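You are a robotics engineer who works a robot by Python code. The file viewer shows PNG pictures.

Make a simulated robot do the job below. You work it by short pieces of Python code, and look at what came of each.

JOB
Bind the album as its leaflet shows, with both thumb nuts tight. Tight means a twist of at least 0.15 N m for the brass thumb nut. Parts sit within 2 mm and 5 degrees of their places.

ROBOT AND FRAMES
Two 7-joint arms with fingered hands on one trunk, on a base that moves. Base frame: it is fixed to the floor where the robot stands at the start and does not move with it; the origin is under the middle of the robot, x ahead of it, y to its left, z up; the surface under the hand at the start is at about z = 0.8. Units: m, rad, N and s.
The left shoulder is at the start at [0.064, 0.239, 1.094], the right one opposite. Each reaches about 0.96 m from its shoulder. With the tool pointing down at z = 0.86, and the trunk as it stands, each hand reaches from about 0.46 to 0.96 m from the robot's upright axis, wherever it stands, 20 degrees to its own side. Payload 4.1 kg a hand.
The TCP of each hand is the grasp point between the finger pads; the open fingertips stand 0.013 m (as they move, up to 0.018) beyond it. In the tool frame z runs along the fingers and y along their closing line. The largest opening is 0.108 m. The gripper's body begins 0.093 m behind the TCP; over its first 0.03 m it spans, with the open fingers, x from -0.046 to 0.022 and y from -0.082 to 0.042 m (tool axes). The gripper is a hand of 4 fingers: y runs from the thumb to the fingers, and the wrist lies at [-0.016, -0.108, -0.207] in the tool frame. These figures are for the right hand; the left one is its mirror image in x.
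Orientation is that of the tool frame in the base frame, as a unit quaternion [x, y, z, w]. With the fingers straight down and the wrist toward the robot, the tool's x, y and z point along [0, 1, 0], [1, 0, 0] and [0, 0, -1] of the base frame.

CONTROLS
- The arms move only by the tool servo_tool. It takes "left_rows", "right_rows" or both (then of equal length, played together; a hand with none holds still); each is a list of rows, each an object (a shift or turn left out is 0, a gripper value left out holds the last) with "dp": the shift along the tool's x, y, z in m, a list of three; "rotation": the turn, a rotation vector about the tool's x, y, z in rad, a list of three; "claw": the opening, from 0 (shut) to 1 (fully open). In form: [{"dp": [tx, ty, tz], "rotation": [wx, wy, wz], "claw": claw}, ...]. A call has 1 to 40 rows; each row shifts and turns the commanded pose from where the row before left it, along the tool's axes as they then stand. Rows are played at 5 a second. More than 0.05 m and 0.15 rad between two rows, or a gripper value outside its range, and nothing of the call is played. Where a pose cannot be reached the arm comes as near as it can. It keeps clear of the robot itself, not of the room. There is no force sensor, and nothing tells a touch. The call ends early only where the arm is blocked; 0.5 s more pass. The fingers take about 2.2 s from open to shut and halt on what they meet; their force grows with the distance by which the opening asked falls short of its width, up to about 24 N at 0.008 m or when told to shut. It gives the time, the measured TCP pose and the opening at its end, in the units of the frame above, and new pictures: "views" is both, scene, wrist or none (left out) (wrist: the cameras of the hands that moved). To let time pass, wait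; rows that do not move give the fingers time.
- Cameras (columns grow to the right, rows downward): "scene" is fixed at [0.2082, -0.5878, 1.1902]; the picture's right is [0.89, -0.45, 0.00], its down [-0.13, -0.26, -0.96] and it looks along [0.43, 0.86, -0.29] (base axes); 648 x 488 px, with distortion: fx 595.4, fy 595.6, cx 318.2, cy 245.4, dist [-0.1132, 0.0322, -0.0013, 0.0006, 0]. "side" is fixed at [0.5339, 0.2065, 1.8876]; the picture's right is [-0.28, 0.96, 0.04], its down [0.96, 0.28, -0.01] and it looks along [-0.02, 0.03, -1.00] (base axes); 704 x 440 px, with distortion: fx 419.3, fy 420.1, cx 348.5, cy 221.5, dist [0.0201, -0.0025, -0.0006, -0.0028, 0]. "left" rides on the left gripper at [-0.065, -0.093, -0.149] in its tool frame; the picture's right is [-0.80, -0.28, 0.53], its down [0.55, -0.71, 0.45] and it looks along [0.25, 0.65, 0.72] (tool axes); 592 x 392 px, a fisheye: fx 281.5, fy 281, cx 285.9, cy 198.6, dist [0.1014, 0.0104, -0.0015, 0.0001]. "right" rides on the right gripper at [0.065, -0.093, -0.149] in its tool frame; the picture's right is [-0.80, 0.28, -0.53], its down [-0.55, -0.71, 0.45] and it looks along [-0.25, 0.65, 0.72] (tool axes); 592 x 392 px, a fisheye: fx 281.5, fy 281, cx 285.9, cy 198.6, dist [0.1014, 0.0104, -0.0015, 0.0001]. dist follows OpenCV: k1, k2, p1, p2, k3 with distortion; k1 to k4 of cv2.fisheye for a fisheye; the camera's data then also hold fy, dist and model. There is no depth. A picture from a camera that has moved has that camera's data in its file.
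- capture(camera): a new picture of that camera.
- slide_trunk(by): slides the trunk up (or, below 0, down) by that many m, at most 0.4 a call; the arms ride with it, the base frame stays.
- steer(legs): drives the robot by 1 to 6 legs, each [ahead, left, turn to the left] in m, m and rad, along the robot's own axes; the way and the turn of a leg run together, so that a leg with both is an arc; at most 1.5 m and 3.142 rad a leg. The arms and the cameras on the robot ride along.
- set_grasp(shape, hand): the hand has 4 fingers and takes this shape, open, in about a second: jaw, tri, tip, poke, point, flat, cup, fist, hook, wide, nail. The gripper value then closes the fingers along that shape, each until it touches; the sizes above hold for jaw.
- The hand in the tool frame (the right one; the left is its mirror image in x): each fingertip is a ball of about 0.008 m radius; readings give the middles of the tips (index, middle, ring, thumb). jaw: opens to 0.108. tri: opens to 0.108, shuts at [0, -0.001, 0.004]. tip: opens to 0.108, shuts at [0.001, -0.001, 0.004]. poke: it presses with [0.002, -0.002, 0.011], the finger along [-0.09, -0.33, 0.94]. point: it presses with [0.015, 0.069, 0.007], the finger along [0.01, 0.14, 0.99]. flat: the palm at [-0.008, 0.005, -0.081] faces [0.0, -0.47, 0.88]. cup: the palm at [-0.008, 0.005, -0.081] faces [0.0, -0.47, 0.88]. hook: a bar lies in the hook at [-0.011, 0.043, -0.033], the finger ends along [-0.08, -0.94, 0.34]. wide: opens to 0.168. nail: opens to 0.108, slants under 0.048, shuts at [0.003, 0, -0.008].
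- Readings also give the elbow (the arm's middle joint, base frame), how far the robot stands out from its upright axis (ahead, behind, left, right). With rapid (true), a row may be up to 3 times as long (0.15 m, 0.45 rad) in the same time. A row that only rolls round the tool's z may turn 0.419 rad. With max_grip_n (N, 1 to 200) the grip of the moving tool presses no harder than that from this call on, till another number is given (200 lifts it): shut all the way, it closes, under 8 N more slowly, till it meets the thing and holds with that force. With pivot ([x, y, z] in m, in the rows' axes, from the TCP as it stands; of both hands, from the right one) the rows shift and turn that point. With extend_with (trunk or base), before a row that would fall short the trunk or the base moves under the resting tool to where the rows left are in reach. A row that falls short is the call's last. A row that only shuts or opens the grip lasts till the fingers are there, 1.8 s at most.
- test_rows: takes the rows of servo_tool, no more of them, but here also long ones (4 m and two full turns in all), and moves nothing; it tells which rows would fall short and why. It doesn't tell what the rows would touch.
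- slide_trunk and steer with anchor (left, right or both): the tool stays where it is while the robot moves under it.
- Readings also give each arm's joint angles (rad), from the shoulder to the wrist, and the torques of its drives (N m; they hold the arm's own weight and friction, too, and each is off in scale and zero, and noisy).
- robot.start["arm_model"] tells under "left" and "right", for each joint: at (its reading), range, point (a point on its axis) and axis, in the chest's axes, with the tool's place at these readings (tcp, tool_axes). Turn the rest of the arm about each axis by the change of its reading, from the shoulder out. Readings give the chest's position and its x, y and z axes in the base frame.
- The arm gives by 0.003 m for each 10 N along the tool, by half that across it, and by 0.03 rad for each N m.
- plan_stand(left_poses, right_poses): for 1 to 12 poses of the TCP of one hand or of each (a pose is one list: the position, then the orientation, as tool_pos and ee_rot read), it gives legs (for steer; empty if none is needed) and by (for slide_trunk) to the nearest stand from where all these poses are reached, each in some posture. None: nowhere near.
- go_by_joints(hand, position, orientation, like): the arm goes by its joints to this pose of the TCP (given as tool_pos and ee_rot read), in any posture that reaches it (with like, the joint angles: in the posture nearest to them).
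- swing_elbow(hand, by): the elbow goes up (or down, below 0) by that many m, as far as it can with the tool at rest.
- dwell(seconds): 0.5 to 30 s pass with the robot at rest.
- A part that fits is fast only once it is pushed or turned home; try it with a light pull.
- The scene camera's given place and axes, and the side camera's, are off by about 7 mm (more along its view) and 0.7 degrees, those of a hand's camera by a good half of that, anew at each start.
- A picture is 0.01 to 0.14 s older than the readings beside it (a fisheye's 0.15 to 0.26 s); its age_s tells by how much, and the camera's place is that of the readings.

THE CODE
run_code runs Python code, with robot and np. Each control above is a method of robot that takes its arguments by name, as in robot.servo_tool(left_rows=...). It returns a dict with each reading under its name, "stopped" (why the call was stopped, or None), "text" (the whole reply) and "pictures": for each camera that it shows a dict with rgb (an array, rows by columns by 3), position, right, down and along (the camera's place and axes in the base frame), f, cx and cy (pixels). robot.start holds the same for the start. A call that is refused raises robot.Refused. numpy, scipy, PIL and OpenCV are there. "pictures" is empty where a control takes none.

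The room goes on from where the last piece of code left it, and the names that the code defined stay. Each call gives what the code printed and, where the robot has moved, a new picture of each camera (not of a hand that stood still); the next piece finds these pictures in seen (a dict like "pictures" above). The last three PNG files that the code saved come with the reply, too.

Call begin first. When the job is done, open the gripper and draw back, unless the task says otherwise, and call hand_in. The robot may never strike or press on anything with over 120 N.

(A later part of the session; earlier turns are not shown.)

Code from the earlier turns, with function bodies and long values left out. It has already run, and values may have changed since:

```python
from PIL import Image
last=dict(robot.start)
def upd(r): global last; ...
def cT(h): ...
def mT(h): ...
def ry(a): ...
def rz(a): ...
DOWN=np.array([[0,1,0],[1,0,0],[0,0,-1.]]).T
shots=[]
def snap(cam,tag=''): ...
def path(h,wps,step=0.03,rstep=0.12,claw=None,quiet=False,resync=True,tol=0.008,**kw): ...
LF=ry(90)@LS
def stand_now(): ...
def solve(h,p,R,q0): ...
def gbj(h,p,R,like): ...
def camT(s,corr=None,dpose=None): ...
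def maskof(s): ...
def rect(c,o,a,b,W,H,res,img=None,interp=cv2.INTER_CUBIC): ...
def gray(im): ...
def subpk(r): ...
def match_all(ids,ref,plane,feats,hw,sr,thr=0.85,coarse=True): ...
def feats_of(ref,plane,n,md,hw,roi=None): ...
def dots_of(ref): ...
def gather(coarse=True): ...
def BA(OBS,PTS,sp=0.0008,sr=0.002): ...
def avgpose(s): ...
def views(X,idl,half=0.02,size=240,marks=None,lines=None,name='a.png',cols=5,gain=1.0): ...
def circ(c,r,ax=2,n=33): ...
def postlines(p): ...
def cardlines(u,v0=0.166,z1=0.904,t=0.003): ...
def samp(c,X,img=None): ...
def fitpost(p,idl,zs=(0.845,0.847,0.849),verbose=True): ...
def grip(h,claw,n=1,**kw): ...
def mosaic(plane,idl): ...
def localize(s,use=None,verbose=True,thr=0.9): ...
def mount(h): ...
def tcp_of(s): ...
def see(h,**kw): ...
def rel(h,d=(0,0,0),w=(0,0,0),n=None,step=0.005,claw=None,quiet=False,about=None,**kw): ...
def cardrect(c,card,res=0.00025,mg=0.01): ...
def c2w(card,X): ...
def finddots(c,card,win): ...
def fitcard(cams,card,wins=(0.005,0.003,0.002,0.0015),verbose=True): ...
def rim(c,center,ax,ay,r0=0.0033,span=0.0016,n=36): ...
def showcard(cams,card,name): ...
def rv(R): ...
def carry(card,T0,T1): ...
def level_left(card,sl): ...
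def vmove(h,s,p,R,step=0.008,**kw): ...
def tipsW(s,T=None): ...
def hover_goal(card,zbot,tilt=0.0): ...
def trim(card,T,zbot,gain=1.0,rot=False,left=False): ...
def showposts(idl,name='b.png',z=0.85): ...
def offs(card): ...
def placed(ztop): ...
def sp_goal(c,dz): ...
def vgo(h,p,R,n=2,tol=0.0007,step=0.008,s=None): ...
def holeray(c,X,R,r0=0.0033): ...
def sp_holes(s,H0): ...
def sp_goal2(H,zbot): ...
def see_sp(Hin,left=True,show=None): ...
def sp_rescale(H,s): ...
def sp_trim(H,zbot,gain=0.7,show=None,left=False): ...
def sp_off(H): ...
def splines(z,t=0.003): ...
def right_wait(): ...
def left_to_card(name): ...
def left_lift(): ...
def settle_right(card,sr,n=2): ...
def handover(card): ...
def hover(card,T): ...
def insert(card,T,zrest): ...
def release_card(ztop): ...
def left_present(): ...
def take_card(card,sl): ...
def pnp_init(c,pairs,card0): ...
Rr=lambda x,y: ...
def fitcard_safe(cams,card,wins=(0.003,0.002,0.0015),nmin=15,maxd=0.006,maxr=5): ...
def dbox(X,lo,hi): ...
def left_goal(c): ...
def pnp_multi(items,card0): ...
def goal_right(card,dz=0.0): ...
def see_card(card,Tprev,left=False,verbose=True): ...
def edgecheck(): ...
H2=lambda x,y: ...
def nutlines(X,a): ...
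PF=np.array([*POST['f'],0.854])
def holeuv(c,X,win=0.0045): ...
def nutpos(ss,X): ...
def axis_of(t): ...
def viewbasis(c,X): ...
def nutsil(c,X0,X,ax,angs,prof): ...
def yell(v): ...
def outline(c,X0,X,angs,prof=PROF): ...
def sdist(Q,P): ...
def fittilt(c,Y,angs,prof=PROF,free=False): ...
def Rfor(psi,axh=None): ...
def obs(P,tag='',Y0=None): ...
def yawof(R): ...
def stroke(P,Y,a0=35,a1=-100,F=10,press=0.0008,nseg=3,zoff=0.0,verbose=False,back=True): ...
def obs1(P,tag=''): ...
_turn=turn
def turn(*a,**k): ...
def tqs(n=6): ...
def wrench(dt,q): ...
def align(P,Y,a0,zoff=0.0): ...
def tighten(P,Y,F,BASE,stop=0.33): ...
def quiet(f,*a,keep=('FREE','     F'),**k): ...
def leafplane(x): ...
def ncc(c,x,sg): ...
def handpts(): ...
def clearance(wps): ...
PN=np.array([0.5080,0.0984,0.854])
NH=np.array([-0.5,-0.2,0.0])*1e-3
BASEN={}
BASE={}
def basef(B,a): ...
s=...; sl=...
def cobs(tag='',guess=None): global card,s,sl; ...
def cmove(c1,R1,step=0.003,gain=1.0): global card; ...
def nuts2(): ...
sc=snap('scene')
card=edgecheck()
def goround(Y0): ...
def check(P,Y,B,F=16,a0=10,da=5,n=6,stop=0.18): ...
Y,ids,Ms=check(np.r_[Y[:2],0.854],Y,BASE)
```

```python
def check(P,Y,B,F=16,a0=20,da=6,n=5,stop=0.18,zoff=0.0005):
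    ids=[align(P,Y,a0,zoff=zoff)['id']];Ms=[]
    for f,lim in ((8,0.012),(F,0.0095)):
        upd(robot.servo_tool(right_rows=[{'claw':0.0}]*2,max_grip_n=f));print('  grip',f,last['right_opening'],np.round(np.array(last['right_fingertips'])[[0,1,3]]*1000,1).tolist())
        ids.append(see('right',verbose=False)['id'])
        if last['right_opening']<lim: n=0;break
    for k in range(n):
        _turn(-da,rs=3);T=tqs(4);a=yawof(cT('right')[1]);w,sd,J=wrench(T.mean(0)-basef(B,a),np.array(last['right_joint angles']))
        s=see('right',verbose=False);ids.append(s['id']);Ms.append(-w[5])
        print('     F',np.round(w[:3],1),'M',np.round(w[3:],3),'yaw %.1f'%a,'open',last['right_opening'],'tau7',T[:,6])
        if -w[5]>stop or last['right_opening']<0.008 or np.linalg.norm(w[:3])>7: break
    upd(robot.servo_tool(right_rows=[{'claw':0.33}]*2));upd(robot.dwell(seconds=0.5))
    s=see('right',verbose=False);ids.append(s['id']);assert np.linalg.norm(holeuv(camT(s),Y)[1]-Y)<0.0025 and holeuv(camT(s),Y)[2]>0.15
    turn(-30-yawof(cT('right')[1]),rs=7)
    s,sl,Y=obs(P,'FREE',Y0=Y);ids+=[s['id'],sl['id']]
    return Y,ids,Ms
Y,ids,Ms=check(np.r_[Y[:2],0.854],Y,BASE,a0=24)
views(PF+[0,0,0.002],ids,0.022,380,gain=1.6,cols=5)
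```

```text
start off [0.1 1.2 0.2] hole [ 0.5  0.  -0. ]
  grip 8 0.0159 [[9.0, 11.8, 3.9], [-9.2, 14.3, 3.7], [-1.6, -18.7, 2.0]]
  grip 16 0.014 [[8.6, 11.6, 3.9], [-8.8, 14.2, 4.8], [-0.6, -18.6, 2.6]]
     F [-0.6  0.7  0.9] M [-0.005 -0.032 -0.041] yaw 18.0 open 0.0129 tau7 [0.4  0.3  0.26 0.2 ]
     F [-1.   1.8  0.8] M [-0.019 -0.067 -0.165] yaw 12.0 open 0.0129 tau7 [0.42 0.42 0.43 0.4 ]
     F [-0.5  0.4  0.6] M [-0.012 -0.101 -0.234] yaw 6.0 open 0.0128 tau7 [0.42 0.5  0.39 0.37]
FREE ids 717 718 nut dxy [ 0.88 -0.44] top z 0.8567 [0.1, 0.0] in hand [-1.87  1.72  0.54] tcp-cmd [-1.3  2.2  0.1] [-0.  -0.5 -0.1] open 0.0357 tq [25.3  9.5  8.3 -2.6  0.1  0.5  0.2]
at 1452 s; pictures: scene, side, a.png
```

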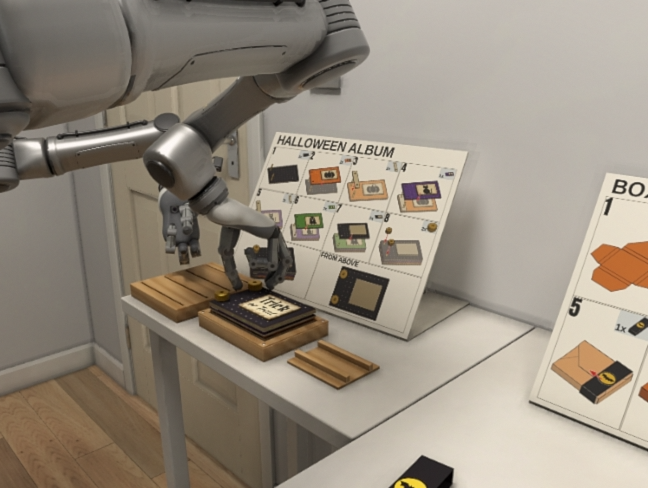

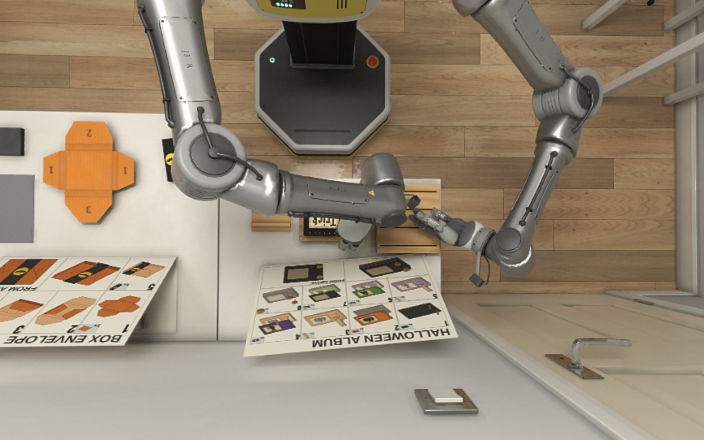

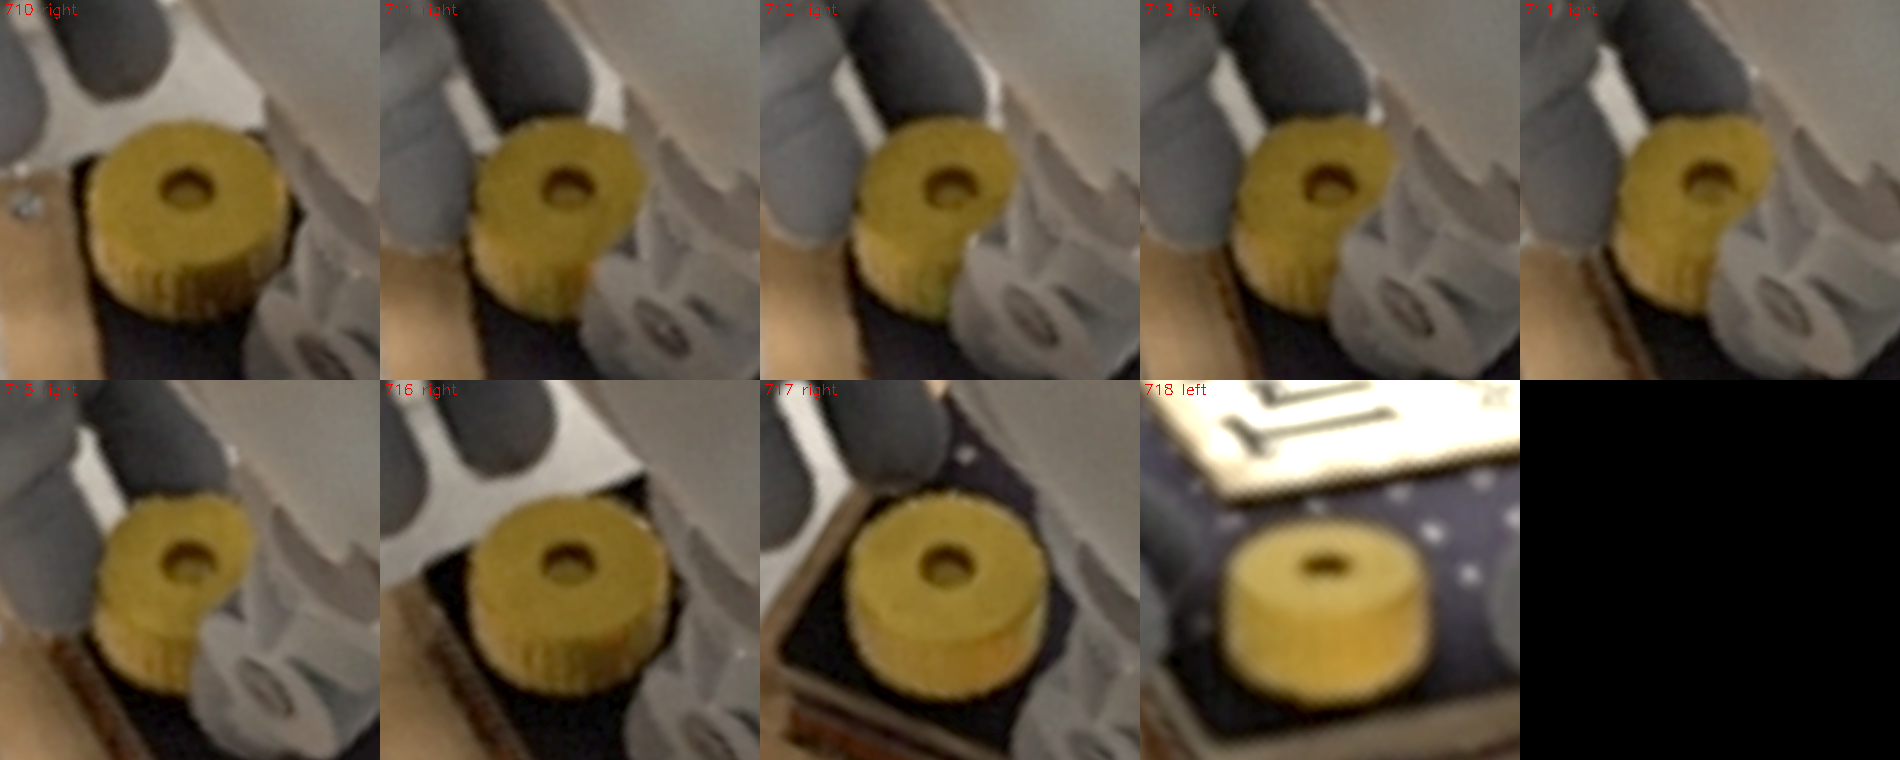

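```python
YF=Y.copy()
rel('right',[0,0,0.034],step=0.005,quiet=True)
Y=goround(np.array([YF[0]-0.0641,0.0981,0.8568]))
Y,ids,Ms=check(np.r_[Y[:2],0.854],Y,BASEN,a0=24)
views(PN+[0,0,0.002],ids,0.022,380,gain=1.6,cols=5)
```

```text
clearance leaflet 0.047 wall 0.221
above ids 719 720 nut dxy [-63.53   0.68] top z 0.8566 [0.1, 0.1] in hand [ 0.8   1.34 34.52] tcp-cmd [-1.7  0.1  1.2] [ 0.   0.3 -0.1] open 0.0357 tq [23.4  8.7  8.3 -1.9  0.2  0.6  0.2]
round ids 721 722 nut dxy [-63.63   0.5 ] top z 0.8566 [0.3, 0.2] in hand [-1.07  0.27  0.03] tcp-cmd [-1.9  0.6  0.2] [ 0.   0.  -0.1] open 0.0357 tq [23.8  9.5  8.1 -2.   0.2  0.6  0.2]
 start off [-0.  -0.1  0.1] hole [ 0.6 -0.1  0. ]
  grip 8 0.0164 [[9.0, 13.7, 3.9], [-9.0, 14.5, 3.7], [0.0, -18.2, 2.7]]
  grip 16 0.0136 [[10.3, 13.1, 3.9], [-9.7, 14.3, 3.3], [0.8, -16.8, 3.2]]
     F [0.5 1.1 2.4] M [-0.025 -0.073 -0.018] yaw 17.8 open 0.0131 tau7 [0.23 0.21 0.33 0.37]
     F [-0.8 -1.1  2.5] M [ 0.014 -0.046 -0.079] yaw 11.8 open 0.0132 tau7 [0.25 0.29 0.26 0.26]
     F [ 0.4 -0.5  2.2] M [-0.017 -0.026 -0.117] yaw 5.8 open 0.0133 tau7 [0.28 0.35 0.28 0.3 ]
     F [-1.5 -2.3  2. ] M [ 0.022 -0.075 -0.2  ] yaw -0.2 open 0.0136 tau7 [0.3  0.28 0.38 0.25]
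FREE ids 733 734 nut dxy [-0.43 -0.48] top z 0.8568 [0.5, 0.3] in hand [-1.04  0.27  1.38] tcp-cmd [-2.3  0.2  0.4] [ 0.2  0.4 -0.2] open 0.0358 tq [23.5  8.9  8.3 -2.1  0.3  0.6  0.1]
at 1481 s; pictures: scene, right, side, a.png
```

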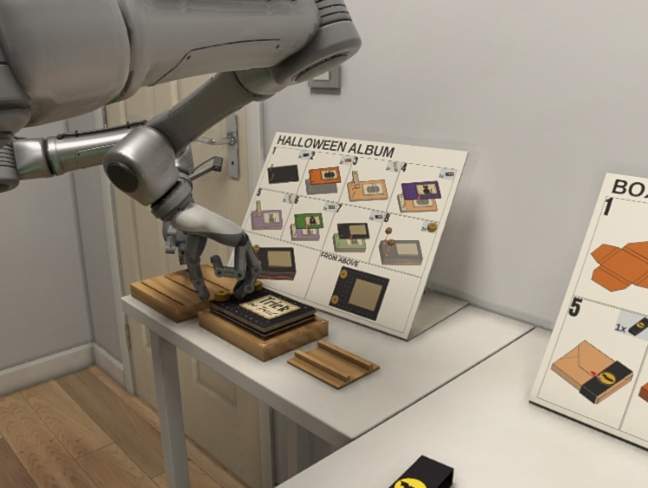

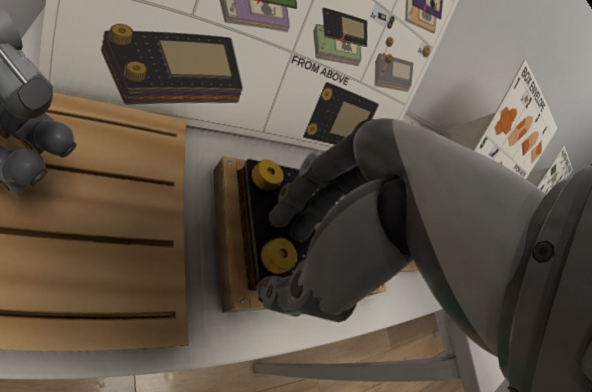

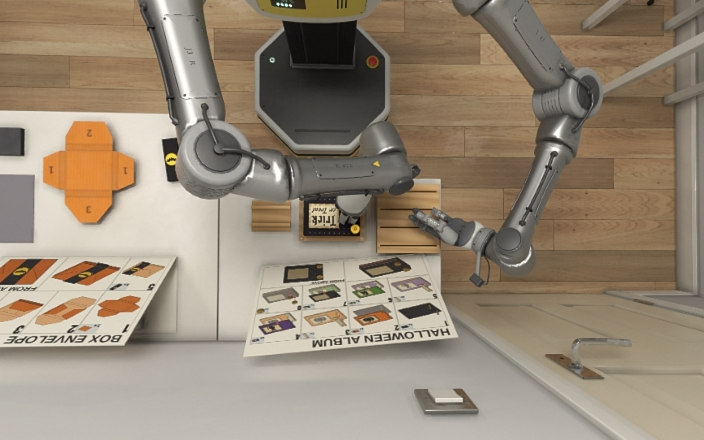

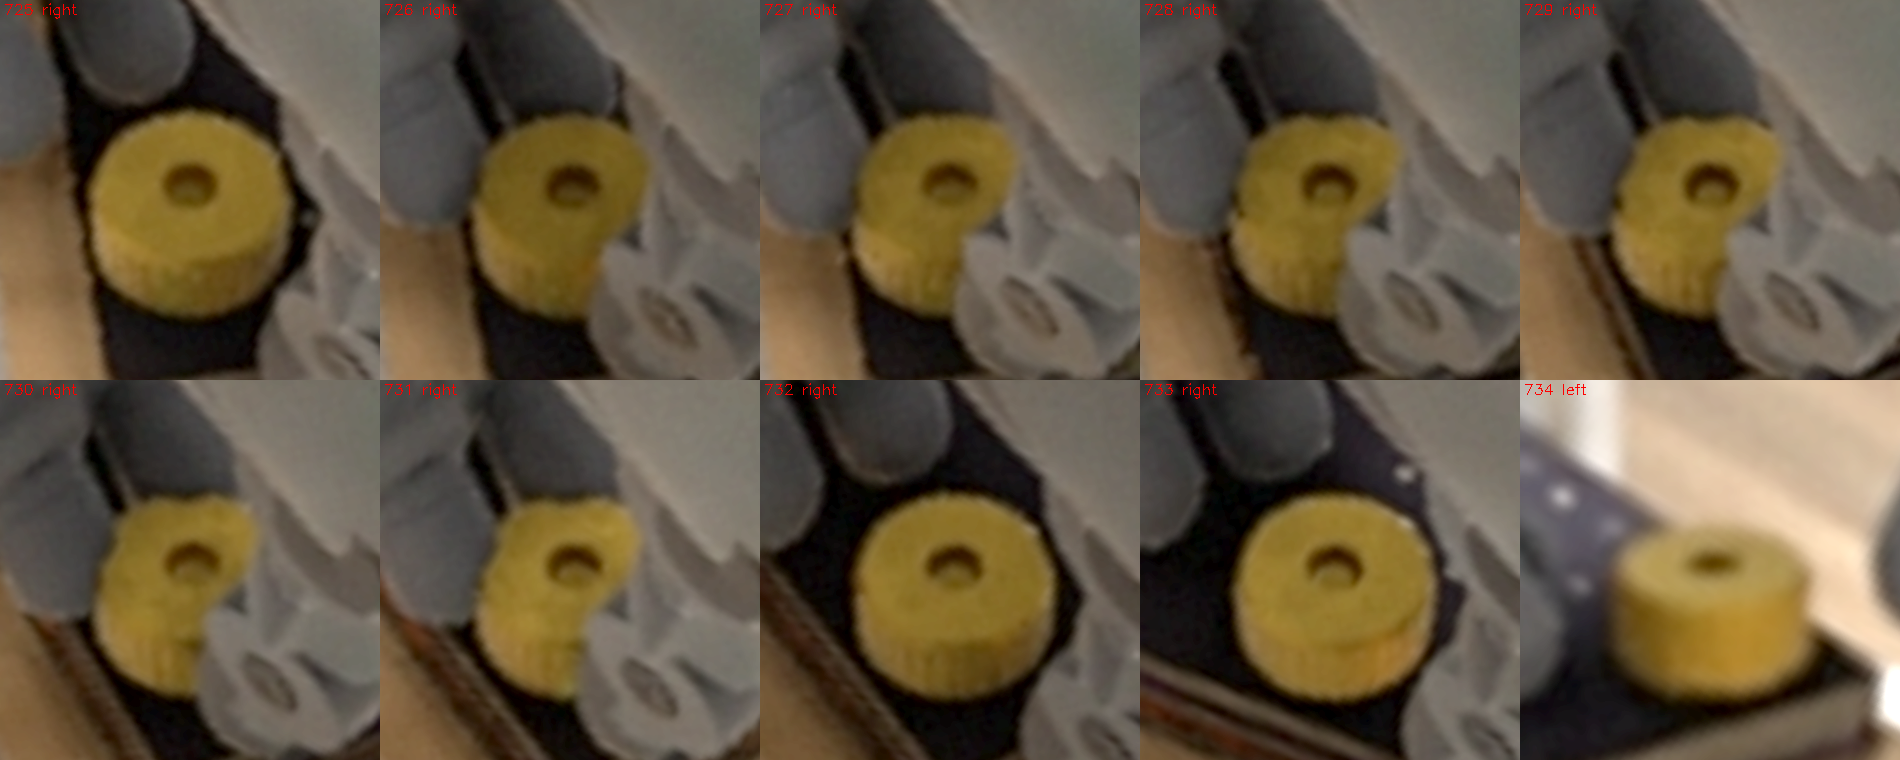

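```python
Y,ids,Ms=check(np.r_[Y[:2],0.854],Y,BASEN,F=18,a0=20,da=9,n=6,stop=0.29)
print(np.round(Ms,3))
views(PN+[0,0,0.002],ids,0.022,330,gain=1.6,cols=6)
```

```text
start off [0.  0.4 0.1] hole [0.5 0.1 0. ]
  grip 8 0.0157 [[10.0, 13.2, 4.3], [-10.0, 15.1, 5.0], [-1.3, -17.8, 3.0]]
  grip 18 0.0139 [[9.2, 11.6, 4.1], [-9.6, 14.9, 4.2], [0.0, -17.2, 3.2]]
     F [-0.7  0.6  1. ] M [-0.002 -0.032 -0.05 ] yaw 10.8 open 0.0132 tau7 [0.19 0.31 0.34 0.32]
     F [-0.8 -0.7  1.7] M [ 0.01  -0.063 -0.166] yaw 1.8 open 0.0132 tau7 [0.32 0.26 0.37 0.39]
     F [-2.5 -0.7  1.3] M [ 0.006 -0.076 -0.16 ] yaw -7.2 open 0.0134 tau7 [0.3  0.33 0.31 0.26]
     F [-4.3 -5.1  0.9] M [-0.03  -0.127 -0.127] yaw -16.2 open 0.0137 tau7 [0.01 0.08 0.07 0.04]
     F [-6.1 -4.7  1.4] M [ 0.014 -0.169 -0.253] yaw -25.2 open 0.0141 tau7 [0.1  0.15 0.14 0.27]
FREE ids 746 747 nut dxy [-0.55 -0.21] top z 0.8568 [0.2, 0.1] in hand [-1.87  2.35  1.24] tcp-cmd [-3.7  1.   0.7] [0.1 0.4 0.1] open 0.0369 tq [23.1  9.2  8.2 -1.8  0.2  0.6  0.2]
[0.05  0.166 0.16  0.127 0.253]
at 1507 s; pictures: scene, side, a.png
```

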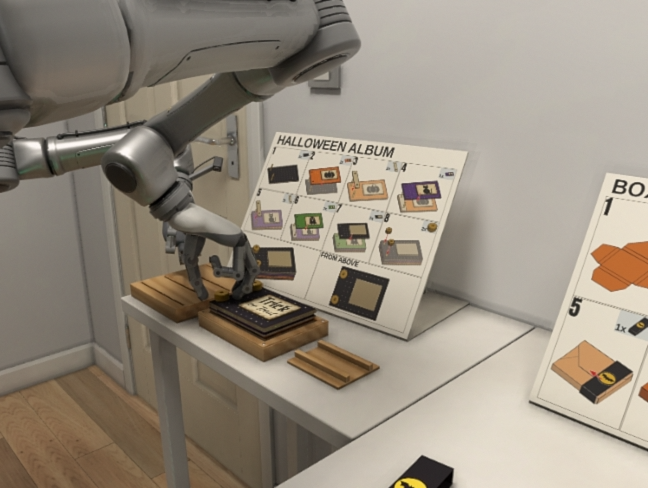

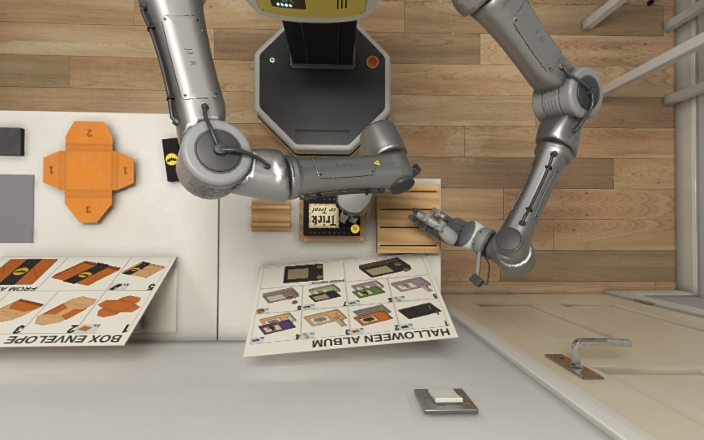

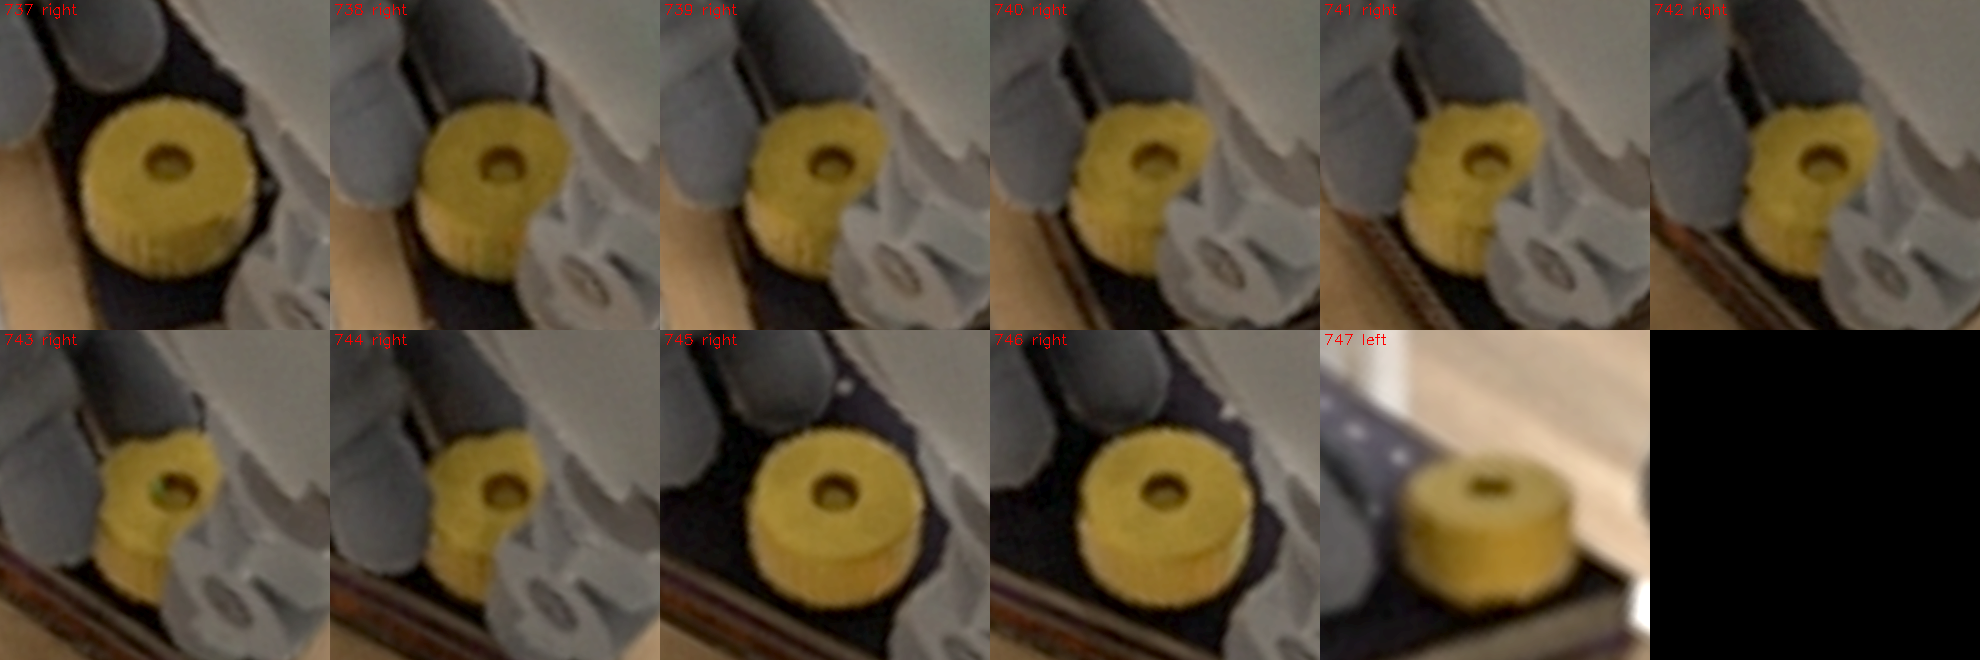

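```python
rel('right',[0,0,0.04],step=0.005,quiet=True)
W=[([0.55,0.02,0.92],rz(-5)@DOWN)];assert clearance(W)>0.015
path('right',W,step=0.012,quiet=True);upd(robot.dwell(seconds=0.5))
cobs('final');nuts2()
views(card[0]-[0,0,0.005],[s['id'],sl['id']],0.1,800,gain=1.3,name='c.png')
assert clearance([([0.54,-0.12,0.90],rz(25)@ry(-10)@DOWN)])>0.015
card=edgecheck()
views(card[0]-[0,0,0.005],[len(shots)-1],0.09,900,gain=1.3,name='a.png')
```

```text
clearance leaflet 0.089 wall 0.248
final 748 card [539.1  40.2 843.4] rot [-0.5   0.01 -0.23] corner z FL FR NR NL [842.8 844.  844.  842.8] in hand [ 19.8 -12.4  77.2] open 0.0369 tq [23.5  7.5  8.7 -2.6  0.   0.4  0.3]
   nuts [[571.1, 97.6, 856.9], [507.0, 97.8, 856.8]] mid [539.07  97.73] yaw -0.19 in card [[31.8, 57.4, 14.0], [-32.3, 57.4, 13.9]]
clearance leaflet 0.089 wall 0.243
loc right 750 {'leaf': 92} d mm [0.63 0.05 0.4 ] mrad [ 0.8  0.1 -1.2] med px 0.06 sd [0.15 0.12 0.18]
card [0.5396 0.0404 0.843 ] rot deg [-0.53 -0.08 -0.22] n [30] med px 0.10 sd [0.11 0.14 0.16]
at 1514 s; pictures: scene, right, side, c.png, b.png, a.png
```

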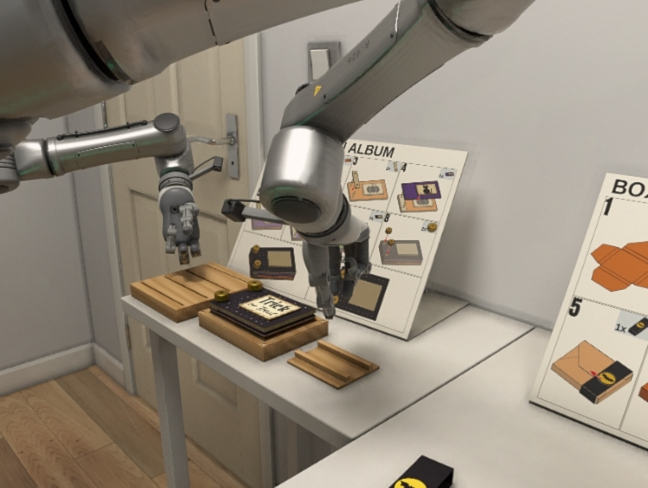

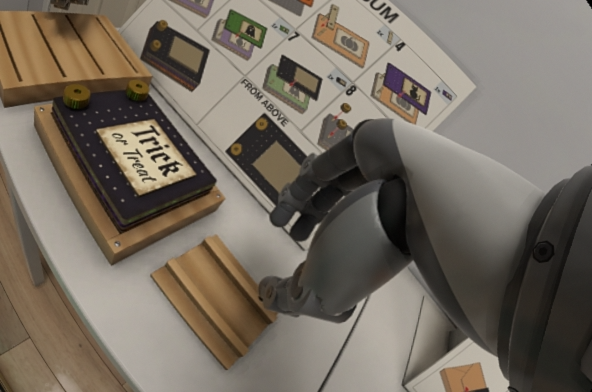

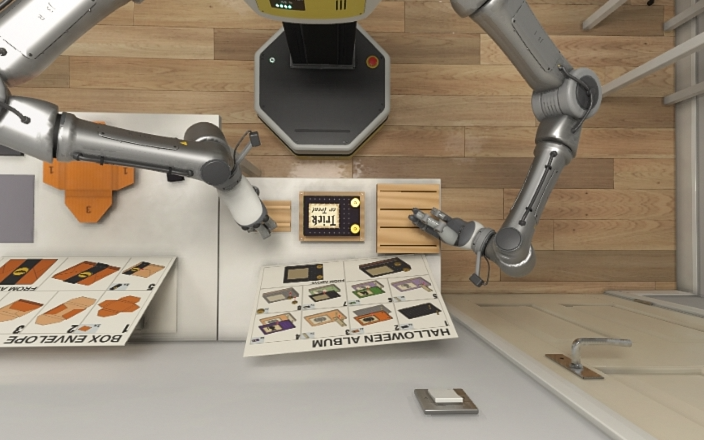

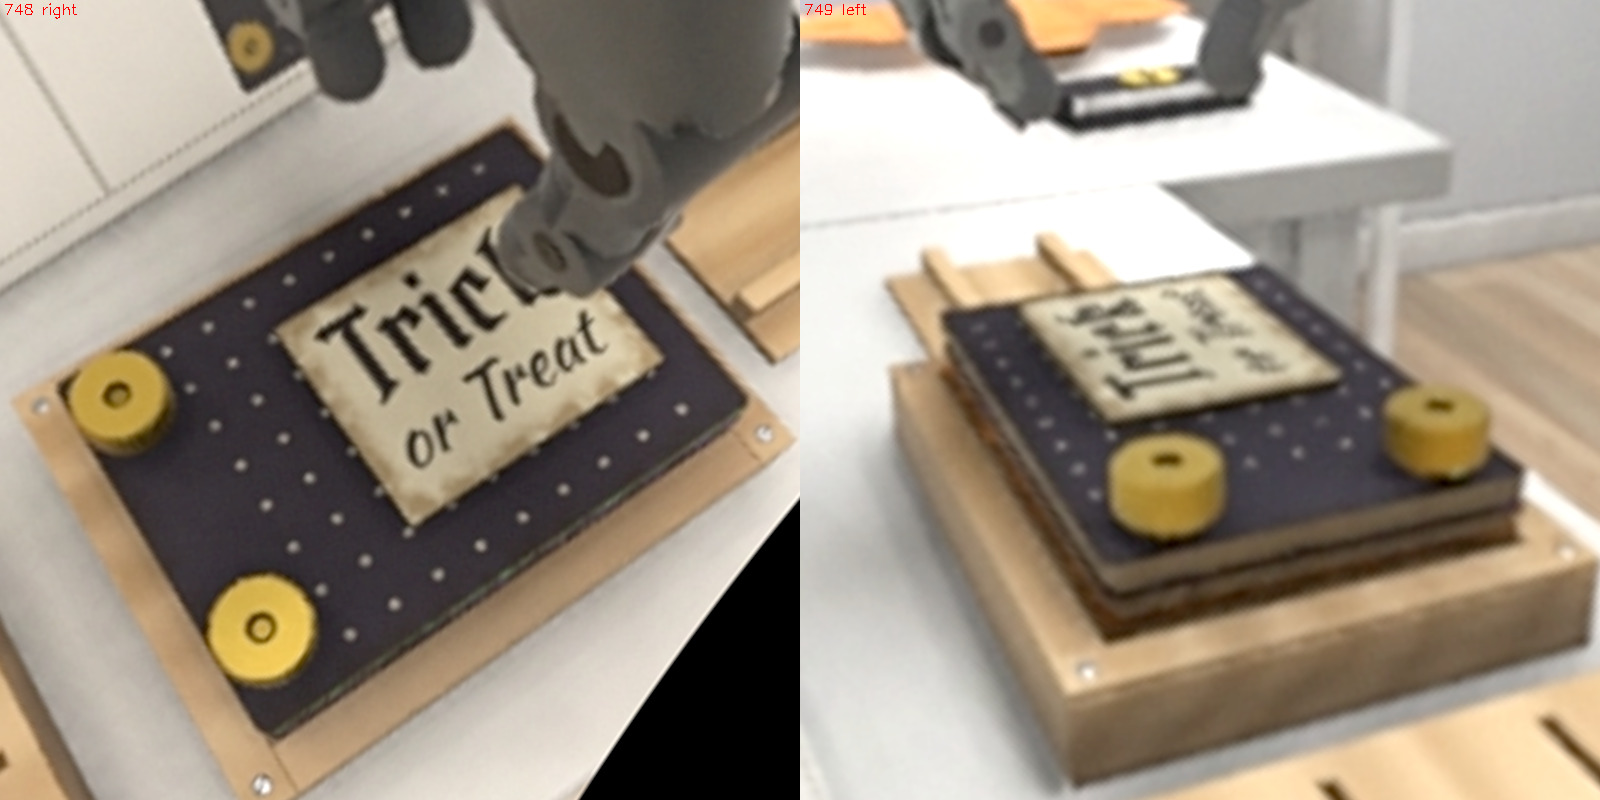

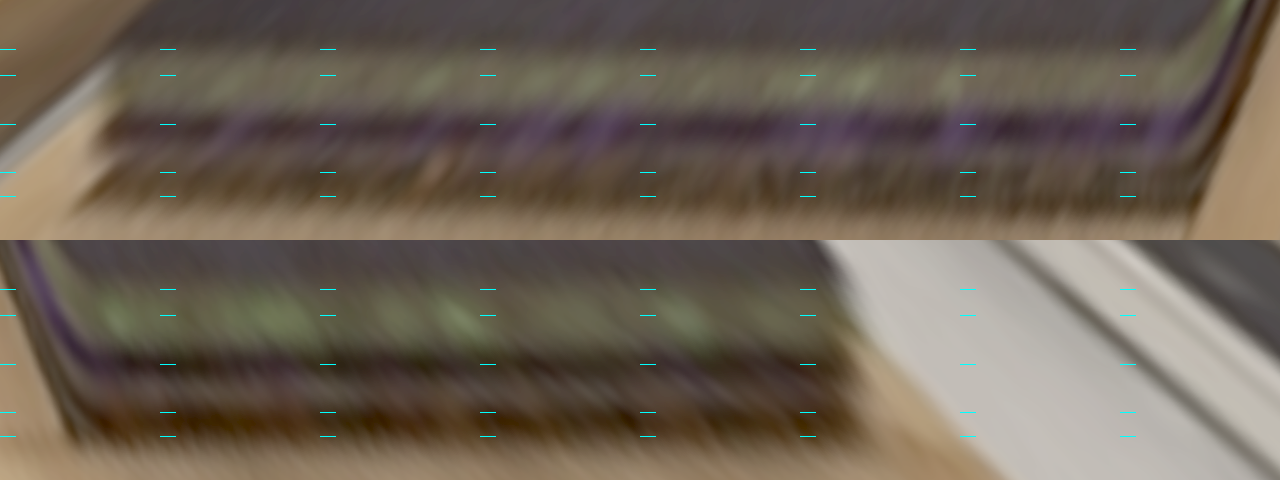

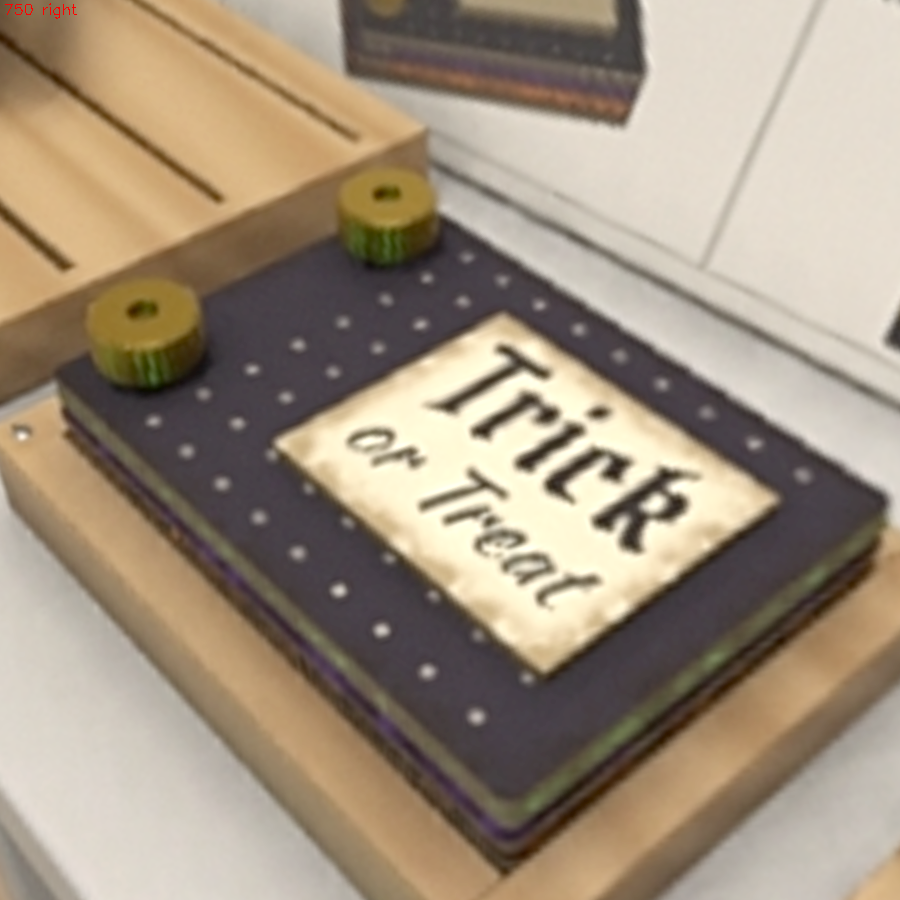

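```python
W=[([0.47,-0.17,0.96],rz(15)@ry(-10)@DOWN)];assert clearance(W)>0.02
path('right',W,step=0.015)
path('left',[([0.53,0.26,0.96],rz(-15)@LF),([0.47,0.30,0.98],rz(-15)@LF)],step=0.012)
upd(robot.servo_tool(right_rows=[{'claw':1.0}]*2,left_rows=[{'claw':1.0}]*2));upd(robot.dwell(seconds=3))
print(last['right_opening'], last['left_opening'])
sc=snap('scene');sd=snap('side');s=see('right');sl=see('left')
c_=fitcard([camT(s),camT(sl)],card,wins=(0.003,0.002))
first=robot.start['pictures']
Image.fromarray(np.hstack([first['side']['rgb'],sd['rgb']])).save('a.png')
Image.fromarray(np.hstack([first['scene']['rgb'],sc['rgb']])).save('b.png')
```

```text
clearance leaflet 0.094 wall 0.244
right t=1515.8 T [ 0.4704 -0.171   0.9602] err mm [ 0.4 -1.   0.2] deg [ 0.37 -0.12 -0.01] open 0.0369 q [ 1.85  1.26 -1.86  2.52 -2.47  1.04 -1.39]
left t=1519.1 T [0.4709 0.3018 0.9804] err mm [0.9 1.8 0.4] deg [ 0.18  0.01 -0.17] open 0.0192 q [ 0.56  1.27 -0.42  1.78  2.31 -1.69  1.68]
0.1045 0.1049
loc right 753 {'leaf': 104} d mm [ 0.69 -0.32  0.  ] mrad [ 0.7  0.2 -1.6] med px 0.04 sd [0.2  0.18 0.24]
loc left 754 {'leaf': 38, 'scr': 1} d mm [ 0.11  0.03 -0.68] mrad [-0.7  0.4  0.7] med px 0.10 sd [0.19 0.24 0.28]
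card [0.5393 0.0401 0.8434] rot deg [-0.59  0.03 -0.26] n [30, 20] med px 0.15 sd [0.04 0.05 0.05]
at 1524 s; pictures: scene, right, left, side, a.png, b.png
```

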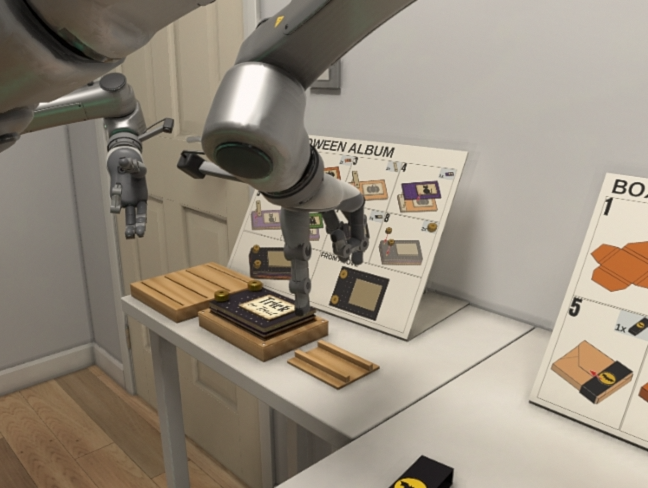

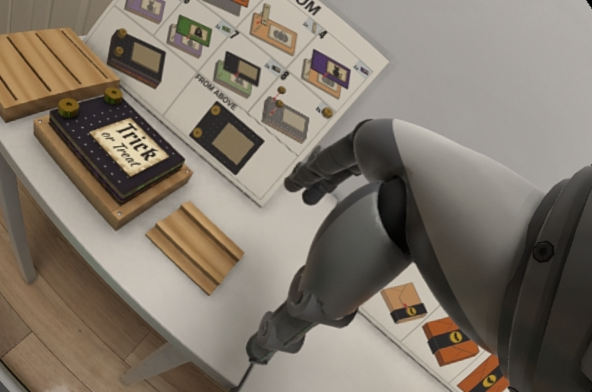

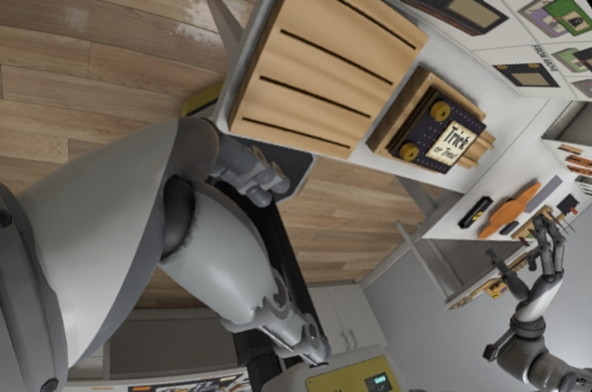

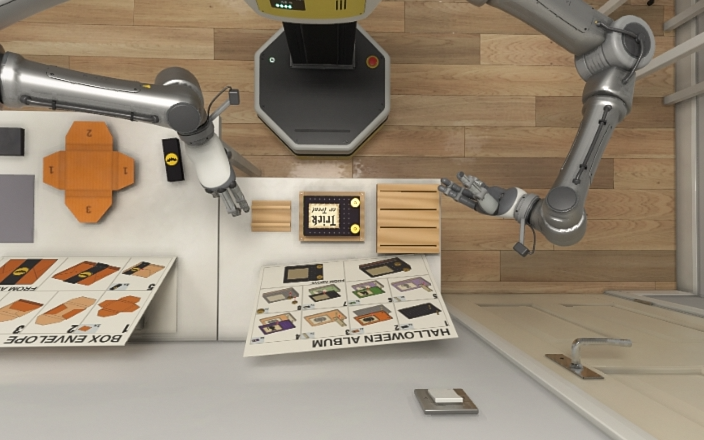

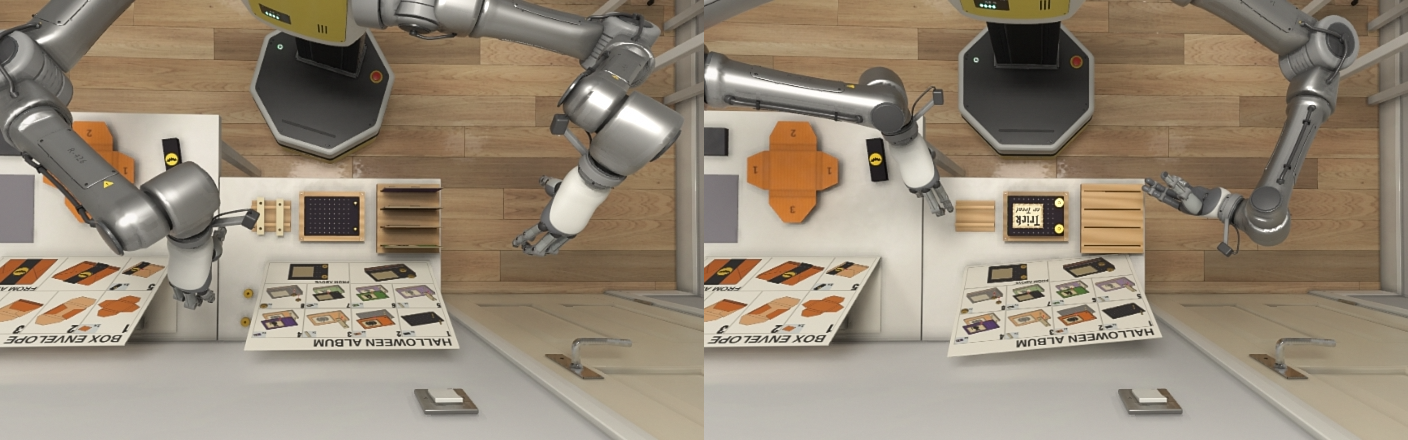

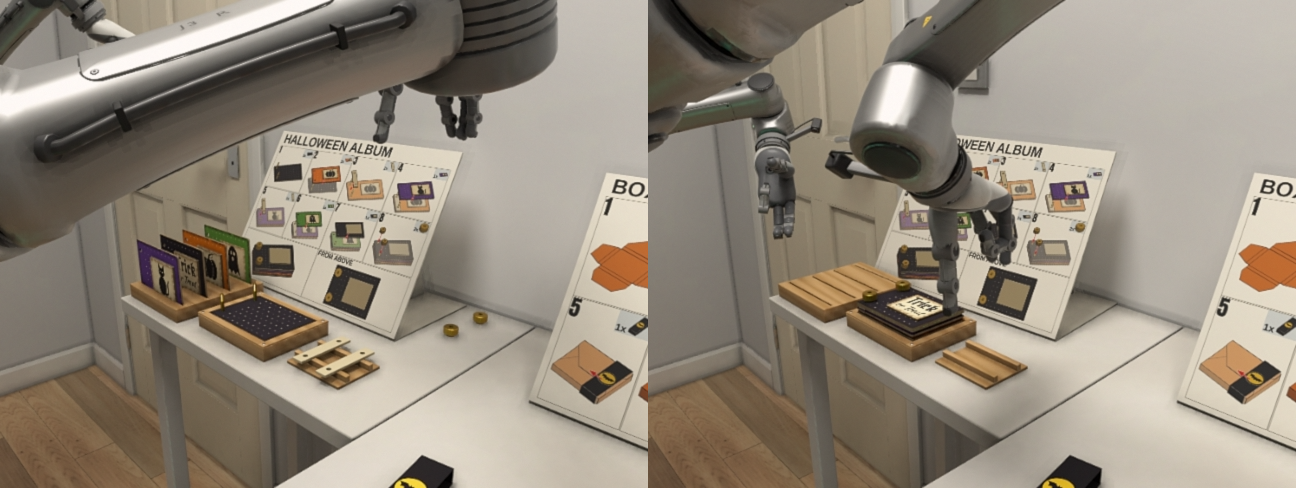

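Request:
hand_in()

```text
Handed in.
```

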